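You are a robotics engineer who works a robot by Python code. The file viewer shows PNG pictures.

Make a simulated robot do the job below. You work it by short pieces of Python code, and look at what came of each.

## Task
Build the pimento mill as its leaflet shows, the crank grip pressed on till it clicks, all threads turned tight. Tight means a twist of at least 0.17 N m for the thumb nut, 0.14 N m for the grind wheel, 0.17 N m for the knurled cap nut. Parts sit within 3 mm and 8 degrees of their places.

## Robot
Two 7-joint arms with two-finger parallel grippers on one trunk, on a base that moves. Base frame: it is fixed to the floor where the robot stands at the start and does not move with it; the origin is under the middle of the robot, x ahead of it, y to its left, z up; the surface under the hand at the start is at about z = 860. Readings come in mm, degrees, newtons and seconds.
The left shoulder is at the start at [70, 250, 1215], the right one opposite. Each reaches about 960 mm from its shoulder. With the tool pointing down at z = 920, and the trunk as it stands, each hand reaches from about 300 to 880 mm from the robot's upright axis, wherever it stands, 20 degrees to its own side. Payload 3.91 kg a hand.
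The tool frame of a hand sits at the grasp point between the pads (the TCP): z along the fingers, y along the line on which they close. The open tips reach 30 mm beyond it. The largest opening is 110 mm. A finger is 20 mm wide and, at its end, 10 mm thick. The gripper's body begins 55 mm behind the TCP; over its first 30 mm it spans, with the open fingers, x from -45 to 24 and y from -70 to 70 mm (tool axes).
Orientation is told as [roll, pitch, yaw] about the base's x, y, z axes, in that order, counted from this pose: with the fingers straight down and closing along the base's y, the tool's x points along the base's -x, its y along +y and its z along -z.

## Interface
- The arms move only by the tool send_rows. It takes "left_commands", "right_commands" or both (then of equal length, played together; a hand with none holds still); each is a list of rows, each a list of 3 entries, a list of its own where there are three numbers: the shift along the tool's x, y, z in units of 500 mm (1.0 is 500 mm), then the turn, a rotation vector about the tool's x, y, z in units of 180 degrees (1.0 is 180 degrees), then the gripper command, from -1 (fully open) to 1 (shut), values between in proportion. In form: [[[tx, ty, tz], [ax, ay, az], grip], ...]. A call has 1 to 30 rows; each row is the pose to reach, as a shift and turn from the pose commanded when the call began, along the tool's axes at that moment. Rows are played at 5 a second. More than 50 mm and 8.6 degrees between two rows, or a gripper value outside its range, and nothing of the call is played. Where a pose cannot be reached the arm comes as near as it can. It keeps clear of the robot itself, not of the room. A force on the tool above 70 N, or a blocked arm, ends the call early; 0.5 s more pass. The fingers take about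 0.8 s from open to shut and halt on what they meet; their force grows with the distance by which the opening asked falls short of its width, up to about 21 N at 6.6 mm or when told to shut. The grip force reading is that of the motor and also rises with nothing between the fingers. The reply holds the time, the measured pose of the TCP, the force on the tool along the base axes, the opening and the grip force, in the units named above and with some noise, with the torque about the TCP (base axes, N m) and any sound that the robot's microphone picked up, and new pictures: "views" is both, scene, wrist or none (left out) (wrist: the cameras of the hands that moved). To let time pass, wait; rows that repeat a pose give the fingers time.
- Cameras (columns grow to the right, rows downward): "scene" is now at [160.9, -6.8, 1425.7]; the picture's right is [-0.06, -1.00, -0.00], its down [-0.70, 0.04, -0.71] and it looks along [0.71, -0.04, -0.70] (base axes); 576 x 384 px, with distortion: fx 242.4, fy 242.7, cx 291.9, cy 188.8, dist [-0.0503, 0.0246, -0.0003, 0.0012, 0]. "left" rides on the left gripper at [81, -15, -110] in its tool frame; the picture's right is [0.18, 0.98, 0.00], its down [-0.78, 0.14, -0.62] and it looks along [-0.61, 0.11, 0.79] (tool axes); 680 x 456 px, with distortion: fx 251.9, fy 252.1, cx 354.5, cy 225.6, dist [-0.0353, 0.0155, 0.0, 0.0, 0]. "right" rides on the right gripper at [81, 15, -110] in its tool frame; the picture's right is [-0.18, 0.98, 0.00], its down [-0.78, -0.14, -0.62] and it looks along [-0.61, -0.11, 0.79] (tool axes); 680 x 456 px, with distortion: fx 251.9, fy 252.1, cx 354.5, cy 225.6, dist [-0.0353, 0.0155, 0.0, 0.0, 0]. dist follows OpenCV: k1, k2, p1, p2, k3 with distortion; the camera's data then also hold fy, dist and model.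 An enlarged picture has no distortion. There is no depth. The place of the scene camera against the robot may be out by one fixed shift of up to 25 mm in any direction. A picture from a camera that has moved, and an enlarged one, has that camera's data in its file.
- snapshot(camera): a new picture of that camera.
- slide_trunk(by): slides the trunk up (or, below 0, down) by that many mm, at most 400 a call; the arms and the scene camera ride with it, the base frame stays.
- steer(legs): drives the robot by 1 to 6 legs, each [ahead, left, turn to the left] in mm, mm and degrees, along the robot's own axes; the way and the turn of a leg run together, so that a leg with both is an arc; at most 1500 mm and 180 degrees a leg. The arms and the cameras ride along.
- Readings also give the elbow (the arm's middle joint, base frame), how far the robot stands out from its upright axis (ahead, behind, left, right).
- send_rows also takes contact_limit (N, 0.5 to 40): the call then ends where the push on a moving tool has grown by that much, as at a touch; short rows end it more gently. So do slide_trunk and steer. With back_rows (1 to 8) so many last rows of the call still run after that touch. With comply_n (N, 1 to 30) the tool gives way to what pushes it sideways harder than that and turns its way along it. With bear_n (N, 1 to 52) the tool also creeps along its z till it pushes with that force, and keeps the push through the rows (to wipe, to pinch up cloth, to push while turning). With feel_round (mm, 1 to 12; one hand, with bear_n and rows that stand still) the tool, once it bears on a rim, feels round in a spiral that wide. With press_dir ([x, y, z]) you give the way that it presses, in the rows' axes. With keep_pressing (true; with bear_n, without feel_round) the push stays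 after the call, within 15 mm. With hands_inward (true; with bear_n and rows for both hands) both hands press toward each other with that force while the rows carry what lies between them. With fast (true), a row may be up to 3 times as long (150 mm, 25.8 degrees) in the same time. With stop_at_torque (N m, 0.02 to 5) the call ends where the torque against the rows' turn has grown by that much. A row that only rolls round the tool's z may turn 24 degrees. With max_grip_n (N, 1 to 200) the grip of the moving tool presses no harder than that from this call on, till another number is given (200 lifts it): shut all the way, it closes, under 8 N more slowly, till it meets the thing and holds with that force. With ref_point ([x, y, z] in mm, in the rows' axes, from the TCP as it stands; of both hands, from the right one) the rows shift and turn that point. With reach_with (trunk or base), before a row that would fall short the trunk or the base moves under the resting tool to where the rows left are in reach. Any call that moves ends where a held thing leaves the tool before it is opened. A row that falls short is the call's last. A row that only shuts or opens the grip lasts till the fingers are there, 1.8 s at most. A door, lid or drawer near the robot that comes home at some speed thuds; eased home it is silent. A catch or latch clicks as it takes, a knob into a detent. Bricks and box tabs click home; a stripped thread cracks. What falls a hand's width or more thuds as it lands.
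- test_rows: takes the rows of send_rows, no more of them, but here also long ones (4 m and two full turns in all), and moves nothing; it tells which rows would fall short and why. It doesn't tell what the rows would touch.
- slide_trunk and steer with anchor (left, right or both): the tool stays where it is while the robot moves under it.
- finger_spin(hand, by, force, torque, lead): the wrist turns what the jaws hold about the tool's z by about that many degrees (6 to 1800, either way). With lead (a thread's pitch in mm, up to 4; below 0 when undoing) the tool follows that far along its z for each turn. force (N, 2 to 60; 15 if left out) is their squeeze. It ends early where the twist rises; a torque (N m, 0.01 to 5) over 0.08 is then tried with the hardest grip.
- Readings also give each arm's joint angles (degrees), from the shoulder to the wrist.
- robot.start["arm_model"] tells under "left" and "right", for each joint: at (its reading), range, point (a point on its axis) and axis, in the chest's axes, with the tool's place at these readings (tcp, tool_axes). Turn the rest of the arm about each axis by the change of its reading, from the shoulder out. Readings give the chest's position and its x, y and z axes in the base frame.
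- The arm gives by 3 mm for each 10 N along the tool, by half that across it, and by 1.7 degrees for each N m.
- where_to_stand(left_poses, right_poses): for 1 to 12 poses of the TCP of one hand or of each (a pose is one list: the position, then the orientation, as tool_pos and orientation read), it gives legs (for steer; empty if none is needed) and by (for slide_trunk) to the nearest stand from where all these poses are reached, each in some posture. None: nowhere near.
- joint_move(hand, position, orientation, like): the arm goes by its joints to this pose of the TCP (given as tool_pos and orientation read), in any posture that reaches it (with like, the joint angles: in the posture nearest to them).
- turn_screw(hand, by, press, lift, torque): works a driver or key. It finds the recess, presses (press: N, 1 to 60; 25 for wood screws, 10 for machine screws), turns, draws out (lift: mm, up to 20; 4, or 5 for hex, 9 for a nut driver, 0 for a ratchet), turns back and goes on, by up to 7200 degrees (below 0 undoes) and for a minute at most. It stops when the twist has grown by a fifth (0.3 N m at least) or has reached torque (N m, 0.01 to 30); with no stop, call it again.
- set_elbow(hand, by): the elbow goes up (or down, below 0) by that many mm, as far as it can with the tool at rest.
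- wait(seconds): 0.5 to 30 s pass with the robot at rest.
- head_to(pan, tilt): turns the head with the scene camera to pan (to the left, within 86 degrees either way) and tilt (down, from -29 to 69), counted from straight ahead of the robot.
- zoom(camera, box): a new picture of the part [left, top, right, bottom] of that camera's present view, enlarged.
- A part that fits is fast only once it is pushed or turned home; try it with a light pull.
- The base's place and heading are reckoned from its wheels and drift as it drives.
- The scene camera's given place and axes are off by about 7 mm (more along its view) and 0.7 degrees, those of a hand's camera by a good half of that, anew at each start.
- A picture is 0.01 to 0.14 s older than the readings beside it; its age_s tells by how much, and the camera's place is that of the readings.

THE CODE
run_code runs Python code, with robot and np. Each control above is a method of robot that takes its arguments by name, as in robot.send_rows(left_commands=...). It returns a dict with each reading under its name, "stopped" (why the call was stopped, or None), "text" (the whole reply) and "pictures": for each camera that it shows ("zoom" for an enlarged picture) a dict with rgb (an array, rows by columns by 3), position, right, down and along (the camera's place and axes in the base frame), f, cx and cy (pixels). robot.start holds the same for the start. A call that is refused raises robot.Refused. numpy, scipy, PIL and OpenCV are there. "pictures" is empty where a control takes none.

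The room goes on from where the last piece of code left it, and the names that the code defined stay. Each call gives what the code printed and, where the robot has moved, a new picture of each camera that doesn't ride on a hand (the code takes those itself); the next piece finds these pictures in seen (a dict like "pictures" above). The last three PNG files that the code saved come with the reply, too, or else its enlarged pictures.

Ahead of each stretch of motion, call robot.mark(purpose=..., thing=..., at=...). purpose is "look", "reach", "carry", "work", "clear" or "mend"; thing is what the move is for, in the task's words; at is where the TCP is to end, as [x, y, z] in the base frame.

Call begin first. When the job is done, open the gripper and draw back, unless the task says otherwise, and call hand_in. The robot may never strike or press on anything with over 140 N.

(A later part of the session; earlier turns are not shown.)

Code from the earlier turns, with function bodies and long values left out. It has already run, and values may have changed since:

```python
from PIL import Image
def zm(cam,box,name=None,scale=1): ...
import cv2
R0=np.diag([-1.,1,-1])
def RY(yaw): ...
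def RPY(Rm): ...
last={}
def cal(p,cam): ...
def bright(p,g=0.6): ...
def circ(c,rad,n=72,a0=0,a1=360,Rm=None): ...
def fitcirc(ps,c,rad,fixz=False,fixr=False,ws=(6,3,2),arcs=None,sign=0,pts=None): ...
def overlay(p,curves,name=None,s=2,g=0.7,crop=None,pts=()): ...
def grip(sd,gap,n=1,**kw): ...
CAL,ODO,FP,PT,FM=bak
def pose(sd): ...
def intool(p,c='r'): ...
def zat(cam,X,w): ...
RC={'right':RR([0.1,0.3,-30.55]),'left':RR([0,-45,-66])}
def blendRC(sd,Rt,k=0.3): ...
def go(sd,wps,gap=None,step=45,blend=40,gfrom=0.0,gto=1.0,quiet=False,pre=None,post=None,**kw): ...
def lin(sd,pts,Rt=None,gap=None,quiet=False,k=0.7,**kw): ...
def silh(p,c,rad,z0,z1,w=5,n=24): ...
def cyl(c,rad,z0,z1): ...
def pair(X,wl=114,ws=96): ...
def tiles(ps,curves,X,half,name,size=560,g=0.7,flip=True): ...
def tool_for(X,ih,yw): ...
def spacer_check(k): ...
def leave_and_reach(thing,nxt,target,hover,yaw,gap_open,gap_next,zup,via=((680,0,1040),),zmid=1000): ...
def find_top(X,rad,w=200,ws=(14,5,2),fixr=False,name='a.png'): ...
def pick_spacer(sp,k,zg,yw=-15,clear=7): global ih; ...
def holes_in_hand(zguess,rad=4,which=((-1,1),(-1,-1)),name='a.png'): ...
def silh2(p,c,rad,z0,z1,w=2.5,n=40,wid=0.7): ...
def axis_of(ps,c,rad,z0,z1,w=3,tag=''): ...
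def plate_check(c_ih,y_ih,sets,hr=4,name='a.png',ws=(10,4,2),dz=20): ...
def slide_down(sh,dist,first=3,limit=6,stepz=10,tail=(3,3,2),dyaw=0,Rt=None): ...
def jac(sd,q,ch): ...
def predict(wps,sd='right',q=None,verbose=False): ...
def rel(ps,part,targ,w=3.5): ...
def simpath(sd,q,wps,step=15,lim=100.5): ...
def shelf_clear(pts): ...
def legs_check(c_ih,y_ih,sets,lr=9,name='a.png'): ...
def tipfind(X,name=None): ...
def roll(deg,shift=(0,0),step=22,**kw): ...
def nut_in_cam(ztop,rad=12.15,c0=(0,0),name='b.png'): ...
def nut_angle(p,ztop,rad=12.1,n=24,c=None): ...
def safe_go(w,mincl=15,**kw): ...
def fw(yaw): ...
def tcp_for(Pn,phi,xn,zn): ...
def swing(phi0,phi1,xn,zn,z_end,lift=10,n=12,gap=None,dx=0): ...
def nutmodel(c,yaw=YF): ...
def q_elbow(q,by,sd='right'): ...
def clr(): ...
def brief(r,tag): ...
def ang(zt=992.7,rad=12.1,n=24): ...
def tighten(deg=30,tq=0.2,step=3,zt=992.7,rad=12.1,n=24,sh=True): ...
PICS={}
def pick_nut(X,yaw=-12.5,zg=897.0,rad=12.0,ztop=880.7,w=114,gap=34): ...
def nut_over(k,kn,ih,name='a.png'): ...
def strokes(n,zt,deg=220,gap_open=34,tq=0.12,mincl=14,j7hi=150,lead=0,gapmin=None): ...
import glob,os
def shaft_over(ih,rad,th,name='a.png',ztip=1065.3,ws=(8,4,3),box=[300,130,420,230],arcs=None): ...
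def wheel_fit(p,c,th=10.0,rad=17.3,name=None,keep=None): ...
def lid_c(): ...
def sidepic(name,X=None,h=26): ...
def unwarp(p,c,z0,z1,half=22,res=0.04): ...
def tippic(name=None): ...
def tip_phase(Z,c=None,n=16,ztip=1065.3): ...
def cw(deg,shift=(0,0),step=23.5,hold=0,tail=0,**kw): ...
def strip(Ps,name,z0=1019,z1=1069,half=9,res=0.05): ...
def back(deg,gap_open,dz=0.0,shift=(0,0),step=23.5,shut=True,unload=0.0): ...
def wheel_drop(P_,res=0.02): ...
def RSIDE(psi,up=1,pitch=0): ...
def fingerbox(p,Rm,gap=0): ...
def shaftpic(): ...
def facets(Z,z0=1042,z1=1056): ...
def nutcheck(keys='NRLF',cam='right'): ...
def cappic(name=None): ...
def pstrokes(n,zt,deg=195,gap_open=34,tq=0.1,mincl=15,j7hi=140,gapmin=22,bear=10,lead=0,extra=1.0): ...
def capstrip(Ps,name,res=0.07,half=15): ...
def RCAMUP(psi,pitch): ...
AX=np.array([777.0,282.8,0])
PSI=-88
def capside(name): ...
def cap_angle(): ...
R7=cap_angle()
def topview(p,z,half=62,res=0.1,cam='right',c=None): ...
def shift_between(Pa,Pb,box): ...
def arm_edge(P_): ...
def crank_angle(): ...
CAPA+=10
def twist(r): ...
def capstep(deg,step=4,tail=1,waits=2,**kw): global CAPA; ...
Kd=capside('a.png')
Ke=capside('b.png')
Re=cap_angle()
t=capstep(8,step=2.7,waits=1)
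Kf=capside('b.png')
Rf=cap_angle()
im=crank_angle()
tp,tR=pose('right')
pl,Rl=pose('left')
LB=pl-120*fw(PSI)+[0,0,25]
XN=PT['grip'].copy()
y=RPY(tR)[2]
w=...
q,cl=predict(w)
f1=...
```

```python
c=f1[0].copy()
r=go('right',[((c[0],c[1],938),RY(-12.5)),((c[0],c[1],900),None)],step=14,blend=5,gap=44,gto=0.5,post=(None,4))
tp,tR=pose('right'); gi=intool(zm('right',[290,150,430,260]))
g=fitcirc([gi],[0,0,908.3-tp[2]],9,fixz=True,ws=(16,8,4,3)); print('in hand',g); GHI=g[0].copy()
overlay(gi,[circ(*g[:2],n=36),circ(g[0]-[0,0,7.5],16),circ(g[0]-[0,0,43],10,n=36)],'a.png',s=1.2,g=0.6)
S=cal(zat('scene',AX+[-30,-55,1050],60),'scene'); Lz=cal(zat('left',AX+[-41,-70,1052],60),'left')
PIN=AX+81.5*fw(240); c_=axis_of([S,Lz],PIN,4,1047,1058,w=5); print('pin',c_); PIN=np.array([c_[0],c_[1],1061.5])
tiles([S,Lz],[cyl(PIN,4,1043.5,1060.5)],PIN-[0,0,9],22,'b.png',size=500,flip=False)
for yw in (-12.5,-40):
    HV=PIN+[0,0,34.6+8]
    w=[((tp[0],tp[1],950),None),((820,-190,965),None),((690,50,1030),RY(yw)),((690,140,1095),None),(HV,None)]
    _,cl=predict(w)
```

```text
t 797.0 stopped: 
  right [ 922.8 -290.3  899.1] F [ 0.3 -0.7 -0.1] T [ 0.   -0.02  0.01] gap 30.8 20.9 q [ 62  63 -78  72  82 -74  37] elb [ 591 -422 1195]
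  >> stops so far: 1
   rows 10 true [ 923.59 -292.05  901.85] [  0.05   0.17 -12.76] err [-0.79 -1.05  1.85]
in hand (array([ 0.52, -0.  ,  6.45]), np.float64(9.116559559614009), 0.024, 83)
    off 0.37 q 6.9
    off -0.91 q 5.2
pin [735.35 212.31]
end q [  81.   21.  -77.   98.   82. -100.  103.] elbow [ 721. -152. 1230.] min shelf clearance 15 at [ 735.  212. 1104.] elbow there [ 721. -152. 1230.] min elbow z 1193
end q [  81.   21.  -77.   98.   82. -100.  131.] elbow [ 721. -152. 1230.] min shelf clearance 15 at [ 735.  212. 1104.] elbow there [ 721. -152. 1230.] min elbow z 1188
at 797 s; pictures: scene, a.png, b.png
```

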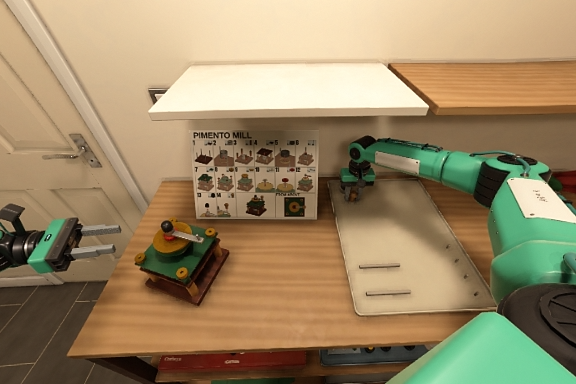

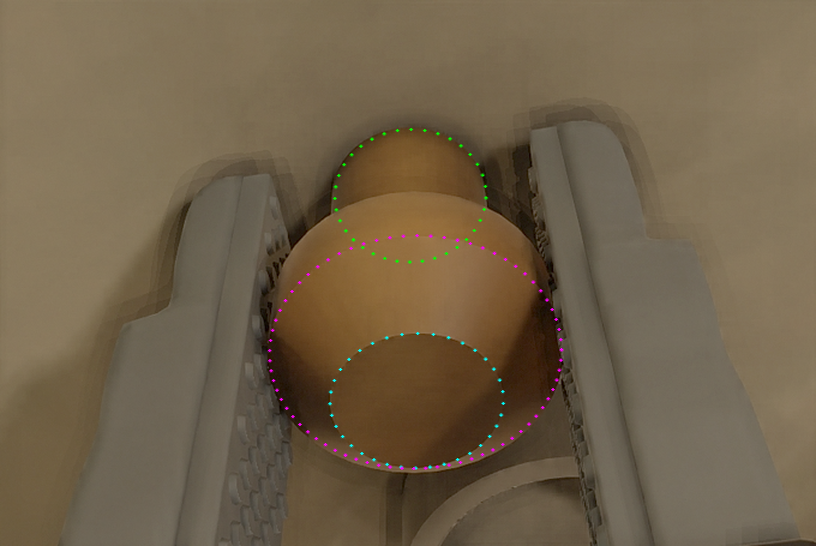

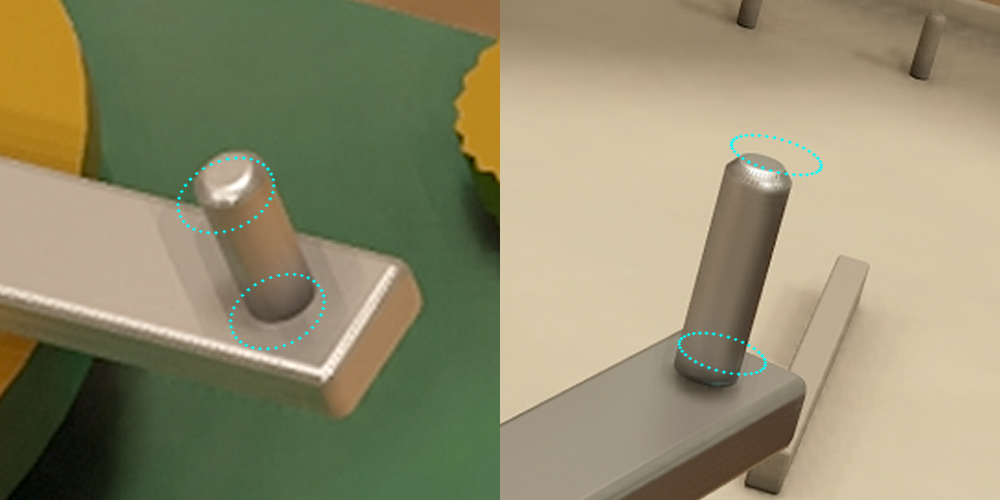

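```python
yw=-55; HV=PIN+[0,0,35.4+6]+10*fw(yw)
w=[((tp[0],tp[1],950),None),((820,-190,965),RY(-25)),((690,40,1025),RY(-45)),((690,130,1090),RY(-52)),(HV,RY(yw))]
_,cl=predict(w)
robot.mark(purpose='carry',thing='crank grip',at=[float(v) for v in HV])
if cl>10:
    r=go('right',w,step=32,blend=30,); print(clr())
    if not r['stopped']:
        tp,tR=pose('right'); gi=intool(zm('right',[290,150,430,260])); g=fitcirc([gi],[-0.5,0,7.8],9,fixz=True,ws=(16,8,4,3)); print('in hand',g)
        gb=fitcirc([gi],[-0.3,0,-35.4],10,fixz=True,fixr=True,ws=(8,4,3),arcs=[(120,240)]); print('stem foot',gb)
        bot=tp+tR@R0@np.array([(g[0][0]+gb[0][0])/2,g[0][1],-35.4])
        fp,Z=tipfind(PIN); print('pin tip',fp,'bottom',bot)
        l,A=lid_c(); print('lid',l)
        Lz=cal(zat('left',PIN+[0,0,3],60),'left'); ob,lat,q=silh2(Lz,PIN,3,1047,1057,4); oa,_,qa=silh2(Lz,bot,10,bot[2]+1,bot[2]+4.5,4); print('left need %.2f (q %.1f %.1f)'%((PIN+ob*lat-bot-oa*lat)@lat,qa,q),'hand says %.2f'%((fp[0]-bot)@lat) if fp else None,lat)
        tiles([Z,Lz],[cyl(bot,10,bot[2],bot[2]+5),circ(*fp[:2],n=16) if fp else circ(PIN,2,n=8)],PIN+[0,0,3],26,'a.png',size=650,flip=False,g=0.6)
```

```text
end q [  80.   22.  -77.   98.   82. -100.  145.] elbow [ 721. -160. 1228.] min shelf clearance 16 at [ 741.  204. 1103.] elbow there [ 721. -160. 1228.] min elbow z 1188
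t 802.8 stopped: 
  right [ 742.1  206.3 1098.6] F [ 0.4  0.4 -0.4] T [ 0.02  0.   -0.04] gap 30.8 20.9 q [  78   22  -75   99   80 -102  145] elb [ 719 -161 1220]
  >> stops so far: 1
   rows 23 true [ 741.41  204.39 1101.92] [  0.1    0.11 -55.07] err [ 0.33  0.27 -0.98]
23.703842433577947
in hand (array([-0.58,  0.15,  7.8 ]), np.float64(8.988299242496677), 0.032, 89)
stem foot (array([ -0.4 ,  -0.14, -35.4 ]), np.float64(10.0), 0.037, 89)
pin tip None bottom [ 741.27  204.97 1066.52]
lid (array([ 776.71,  280.91, 1024.  ]), np.float64(45.99640124335286), 0.021, 74)
left need -2.32 (q 11.1 58.5) None [ 0.99 -0.14  0.  ]
at 803 s; pictures: scene, a.png
```

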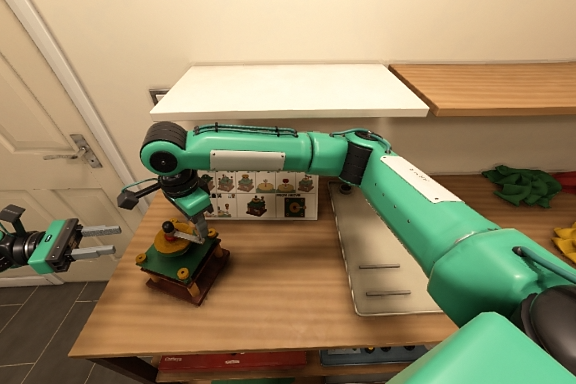

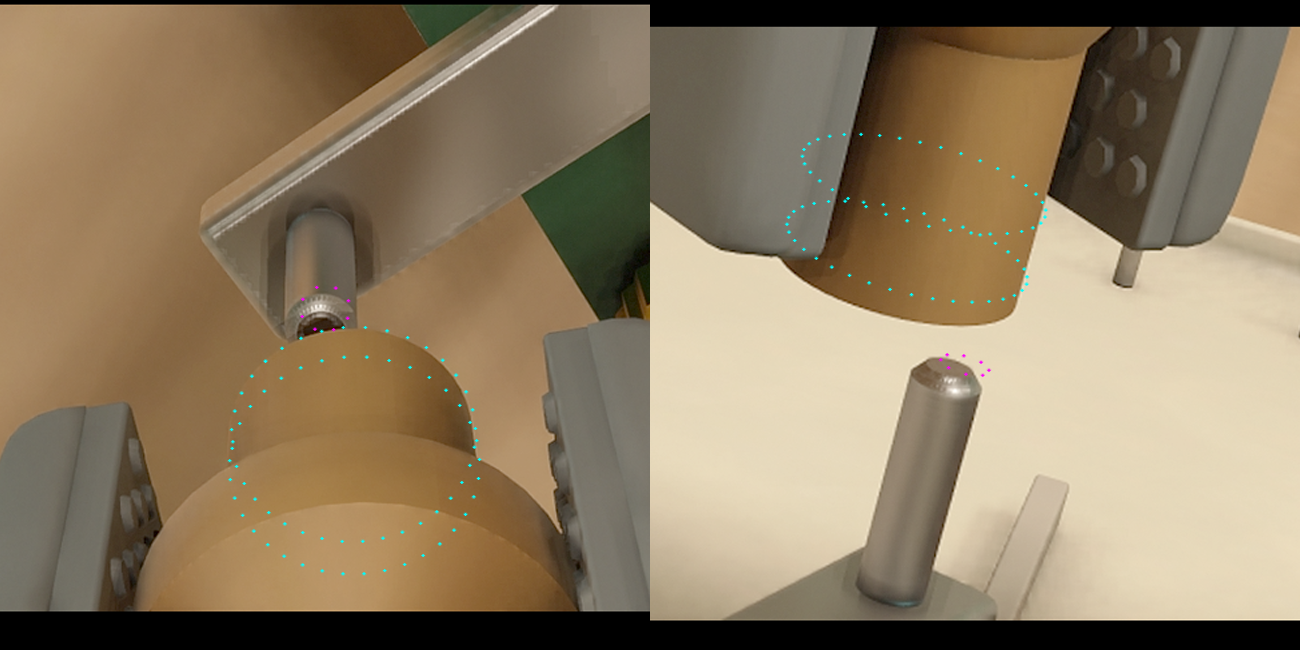

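```python
Z=cal(zat('right',PIN-[0,0,6],60),'right')
g0=PIN+1.5*fw(-55)
fa=fitcirc([Z],g0*[1,1,0]+[0,0,1061.5],1.9,fixz=True,fixr=True,ws=(10,5,3),arcs=[(60,190)]); fb=fitcirc([Z],g0*[1,1,0]+[0,0,1043.5],3.0,fixz=True,fixr=True,ws=(10,5,3),arcs=[(60,190)])
ob,lat_r,q=silh2(Z,g0,3,1046,1057,3); print('flat',fa,'base',fb,'lateral',(g0+ob*lat_r)[:2],q)
overlay(Z,[circ(*fa[:2],n=20),circ(fa[0]-[0,0,1.1],3,n=24),circ(*fb[:2],n=24),circ(bot,10)],'a.png',s=1.3,g=0.6)
ob,lat,q=silh2(Lz,PIN,3,1047,1057,4); fl=fitcirc([Lz],bot-[0,0,1.8],10,fixz=True,fixr=True,ws=(25,12,6,3),arcs=[(0,150)]); print('left: stem foot',fl,'need along lat %.2f'%((PIN+ob*lat-fl[0])@lat),'hand %.2f %.2f'%((fa[0]-bot)@lat,(fb[0]-bot)@lat))
overlay(Lz,[circ(*fl[:2])],'b.png',s=1.1); print(fa[0]-bot,fb[0]-bot)
```

```text
flat (array([ 736.56,  211.56, 1061.5 ]), np.float64(1.9), 0.07, 68) base (array([ 735.97,  210.19, 1043.5 ]), np.float64(3.0), 0.008, 90) lateral [735.67 210.82] 22.516478365629002
left: stem foot (array([ 741.66,  205.15, 1064.72]), np.float64(10.0), 0.05, 87) need along lat -6.08 hand -5.57 -5.96
[-4.71  6.58 -5.02] [ -5.3    5.22 -23.02]
at 803 s; pictures: a.png, b.png
```

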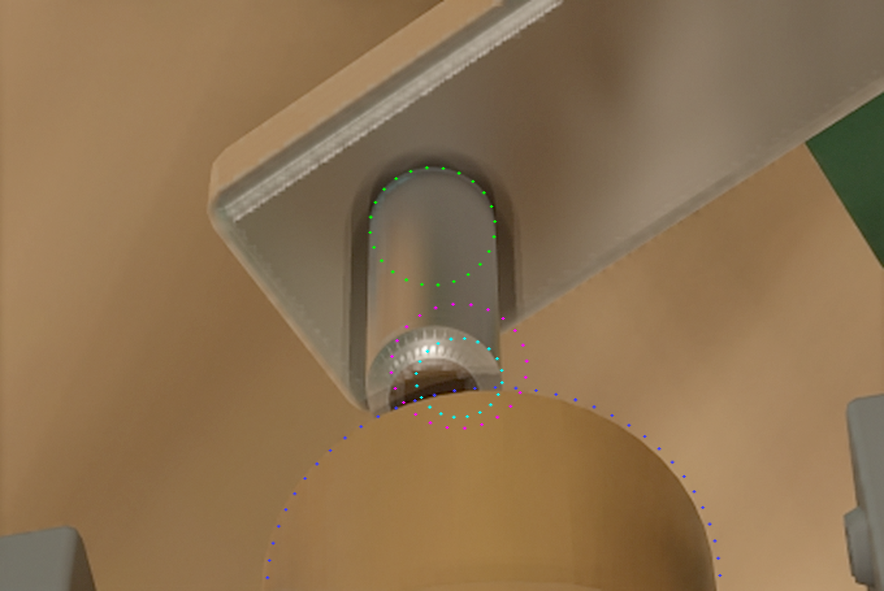

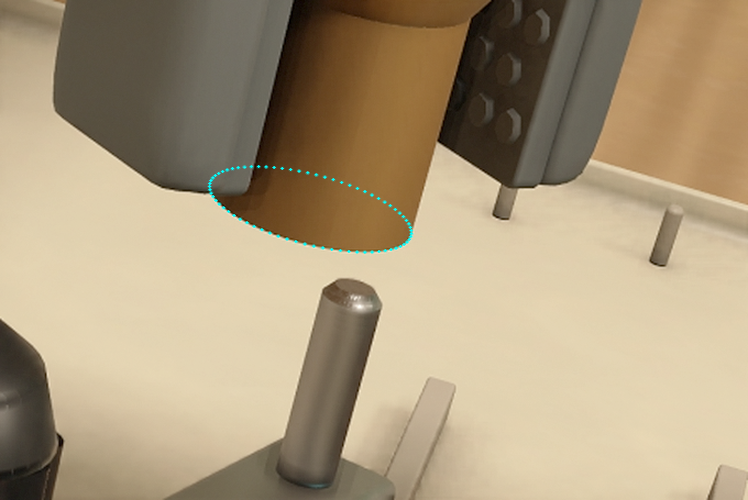

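```python
robot.mark(purpose='carry',thing='crank grip',at=[736.1,209.6,1079])
r=slide_down([-5.35,5.25],23,first=0.5,limit=5,stepz=3,tail=(2,2,2),Rt=RY(-55))
def pinpic(name):
    Lz=cal(zat('left',PIN+[0,0,-2],70),'left'); overlay(Lz,[],name,s=1.1); return Lz
N0=pinpic('a.png')
```

```text
t 805.5 stopped: 
  right [ 736.9  211.2 1076. ] F [ 0.8 -0.8  3.5] T [ 0.05 -0.08 -0.01] gap 30.8 20.9 q [  76   21  -76   99   78 -100  146] elb [ 716 -155 1205]
  >> heard: snap | stops so far: 1
   true [ 737.56  209.41 1079.22] [ -0.06  -0.22 -55.04]
   went 22.693712203403493
at 806 s; pictures: scene, a.png
```

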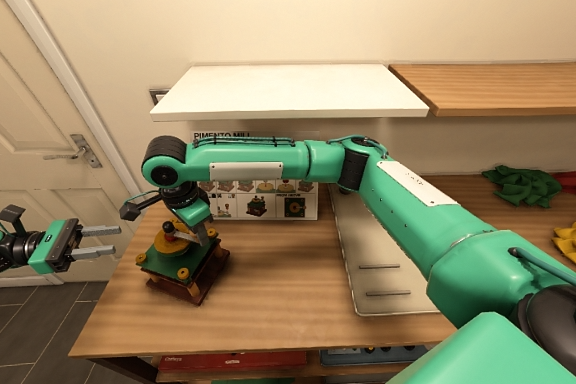

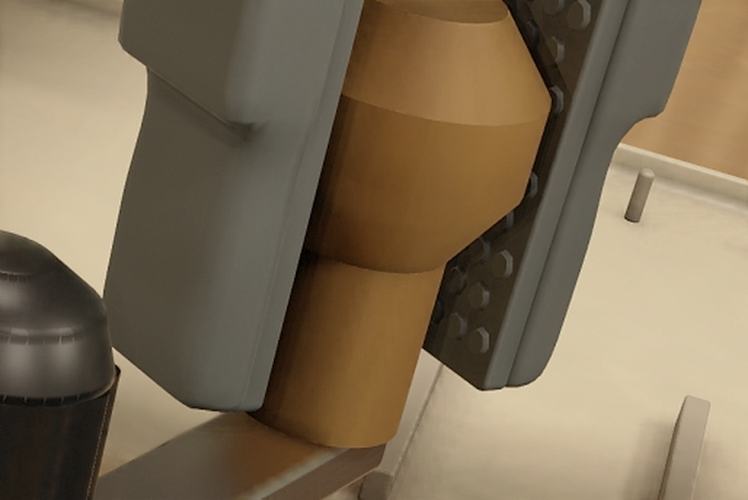

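```python
tp,tR=pose('right'); z0=last['right_tool_pos'][2]
robot.mark(purpose='work',thing='crank grip (light pull to check)',at=[float(tp[0]),float(tp[1]),float(tp[2]+2)])
r=lin('right',[tp+[0,0,z] for z in (1.2,2.2,3.2,3.2)]); print('rose',r['right_tool_pos'][2]-z0)
N1=pinpic('b.png')
Image.fromarray(np.hstack([bright(N0,0.7),bright(N1,0.7)])).save('a.png'); os.remove('b.png')
```

```text
t 806.4 stopped: 
  right [ 736.7  211.  1075.9] F [ 0.1  2.6 -1.7] T [ 0.09 -0.08  0.  ] gap 30.8 21.4 q [  76   21  -76   99   78 -101  146] elb [ 716 -158 1208]
  >> stops so far: 1
   true [ 737.21  210.57 1079.41] [ -0.11  -0.27 -55.07]
rose -0.09999999999990905
at 806 s; pictures: scene, a.png
```

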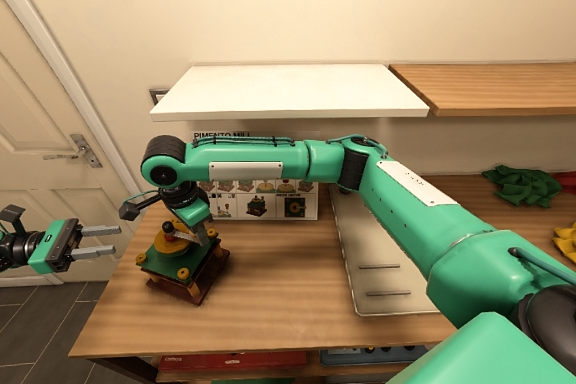

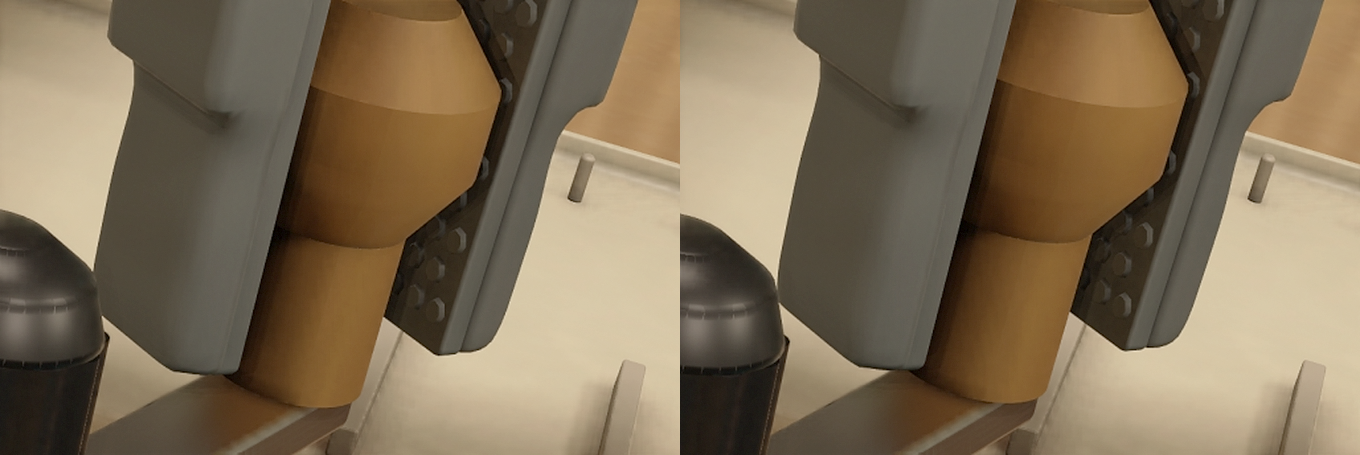

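```python
tp,tR=pose('right'); f_=fw(-55)
w=[(tp+[0,0,1]+34*f_,None),((735,120,1060),RY(-45)),((640,-20,1050),RY(-25)),((590,-120,1060),RY(-10))]
_,cl=predict(w)
if cl>12:
    robot.mark(purpose='clear',thing='crank grip',at=[590.,-120.,1060.])
    r=lin('right',[tp-[0,0,1.2]],quiet=True); r=grip('right',50)
    r=go('right',w,gap=80,gfrom=0.4,blend=12,step=35)
    S=cal(zat('scene',AX+[-10,-15,985],110),'scene'); Image.fromarray(bright(S,0.7)).resize((1152,768),Image.LANCZOS).save('a.png')
    Lz=cal(zat('left',AX+[0,0,990],420),'left'); overlay(Lz,[],'b.png',s=1.5,g=0.65)
```

```text
end q [ 67.  79. -75. 146.  81. -89.  91.] elbow [ 513. -482. 1261.] min shelf clearance 31 at [ 753.  176. 1078.] elbow there [ 713. -187. 1208.] min elbow z 1201
t 807.5 stopped: 
  right [ 736.4  210.8 1075.9] F [ 1.3  0.6 -0.3] T [ 0.01 -0.03  0.  ] gap 49.7 0.0 q [  76   21  -76   99   78 -101  146] elb [ 718 -155 1208]
  >> stops so far: 1
TEST: right hand would fall short: row 12, 13 (row 12: joint 4 at its end (1 is at the shoulder); short by 11.0 mm and 1.0 degrees; the last pose is in reach with the trunk moved by 50.0 mm; with reach_with the robot looks for a place from which the rows are in reach)
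Traceback (most recent call last):
  File "code214", line 7, in <module>
    r=go('right',w,gap=80,gfrom=0.4,blend=12,step=35)
  File "code41", line 15, in go
    if 'every row is in reach' not in t: print('TEST:',t); raise RuntimeError('out of reach')
                                                           ^^^^^^^^^^^^^^^^^^^^^^^^^^^^^^^^^^
RuntimeError: out of reach
at 808 s; pictures: scene
```

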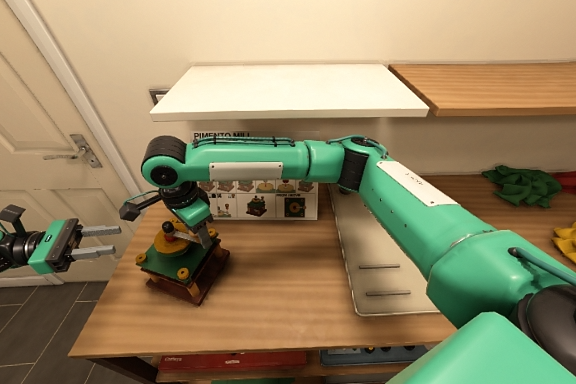

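```python
tp,tR=pose('right')
w=[(tp+[0,0,1]+34*f_,None),((738,120,1060),RY(-45)),((700,-40,1040),RY(-20))]
_,cl=predict(w)
if cl>12:
    robot.mark(purpose='clear',thing='crank grip',at=[700.,-40.,1040.])
    r=go('right',w,gap=80,gfrom=0.5,blend=12,step=35)
    S=cal(zat('scene',AX+[-10,-15,985],120),'scene'); Image.fromarray(bright(S,0.7)).resize((1152,768),Image.LANCZOS).save('a.png')
    Lz=cal(zat('left',AX+[0,0,990],420),'left'); overlay(Lz,[],'b.png',s=1.5,g=0.65)
    Z=cal(zat('right',AX+[0,0,975],300),'right'); overlay(Z,[],'c.png',s=1.5,g=0.65)
```

```text
end q [ 69.  60. -76. 125.  79. -92.  99.] elbow [ 612. -400. 1220.] min shelf clearance 32 at [ 753.  177. 1077.] elbow there [ 713. -186. 1208.] min elbow z 1202
t 810.6 stopped: 
  right [ 700.3  -39.3 1038.1] F [ 0.   0.4 -0.5] T [-0.01  0.06  0.03] gap 79.8 0.0 q [ 70  60 -77 126  80 -93 101] elb [ 615 -400 1216]
  >> stops so far: 1
   rows 10 true [ 700.25  -39.53 1041.87] [ -0.24  -0.21 -20.21] err [0.25 0.47 1.87]
at 811 s; pictures: scene, a.png, b.png, c.png
```

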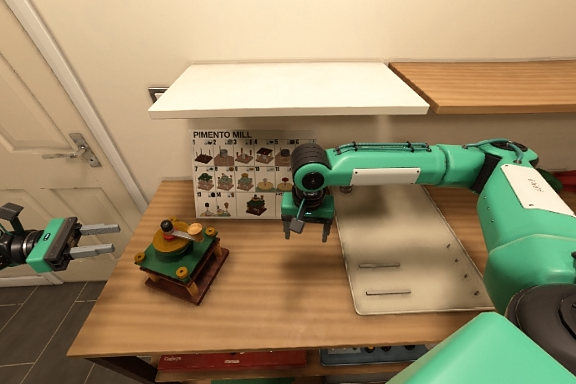

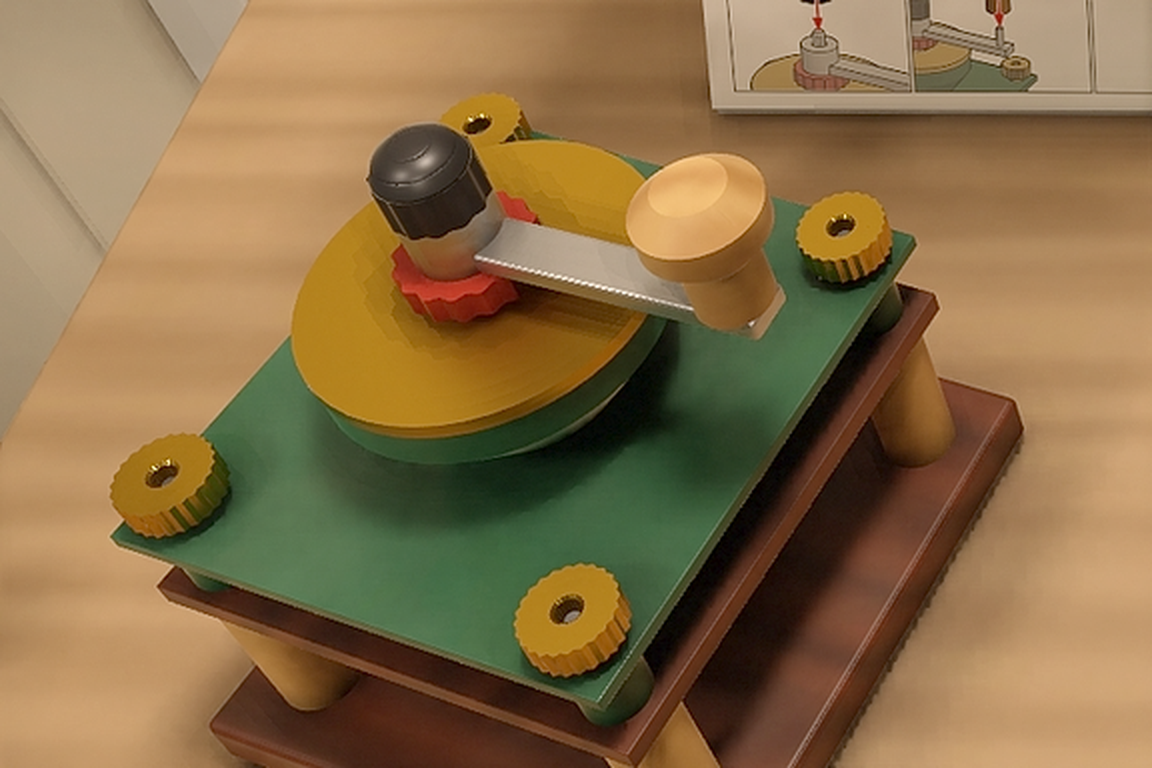

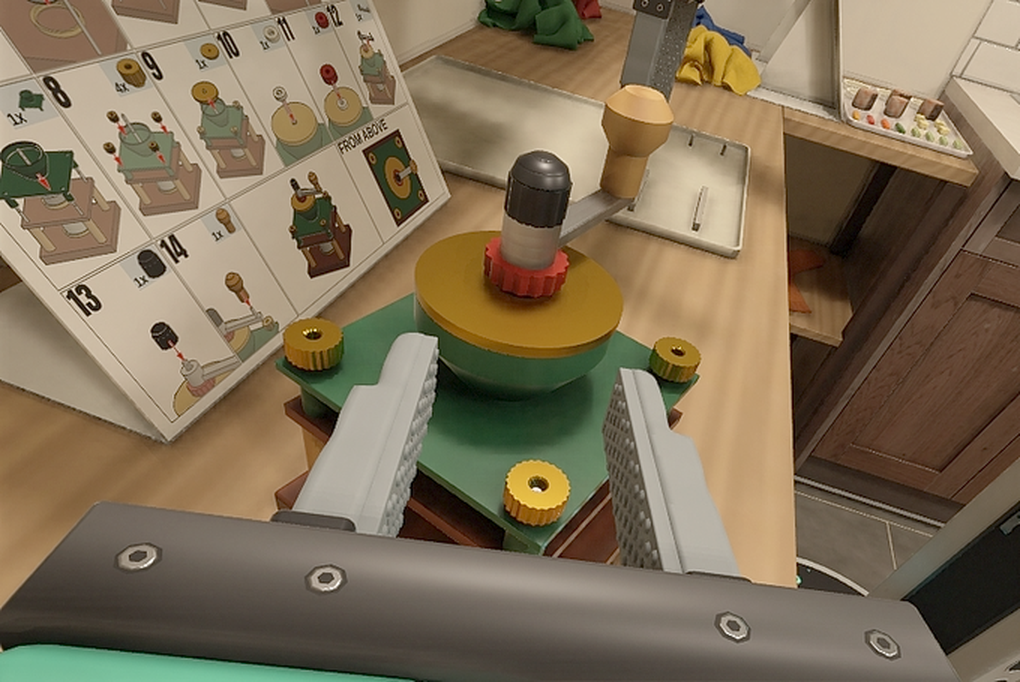

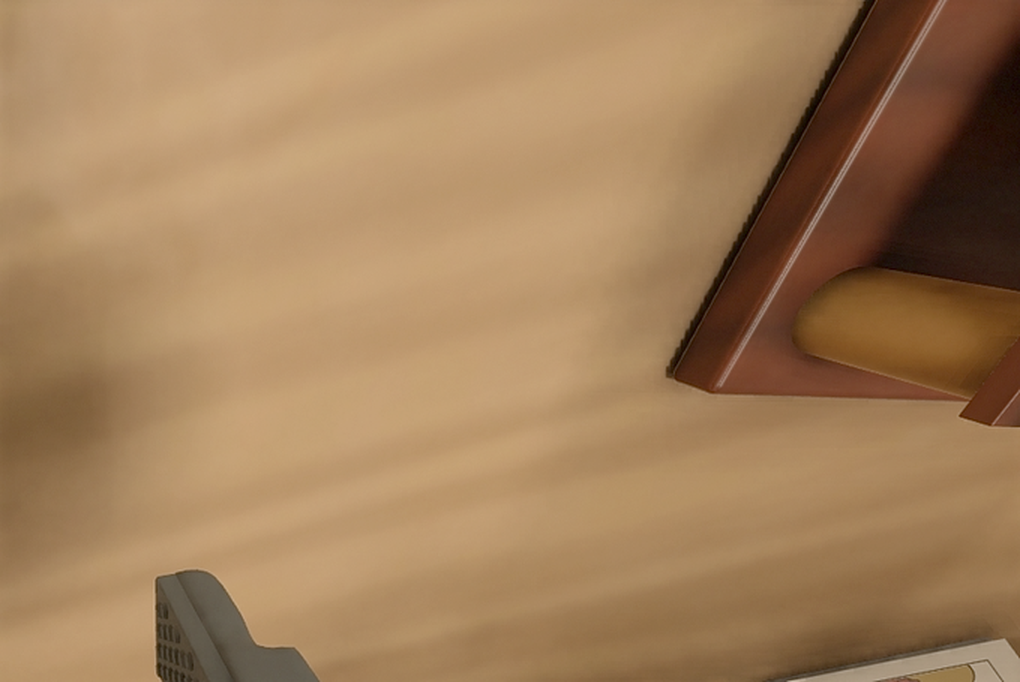

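Request:
hand_in()

```text
Handed in.
```

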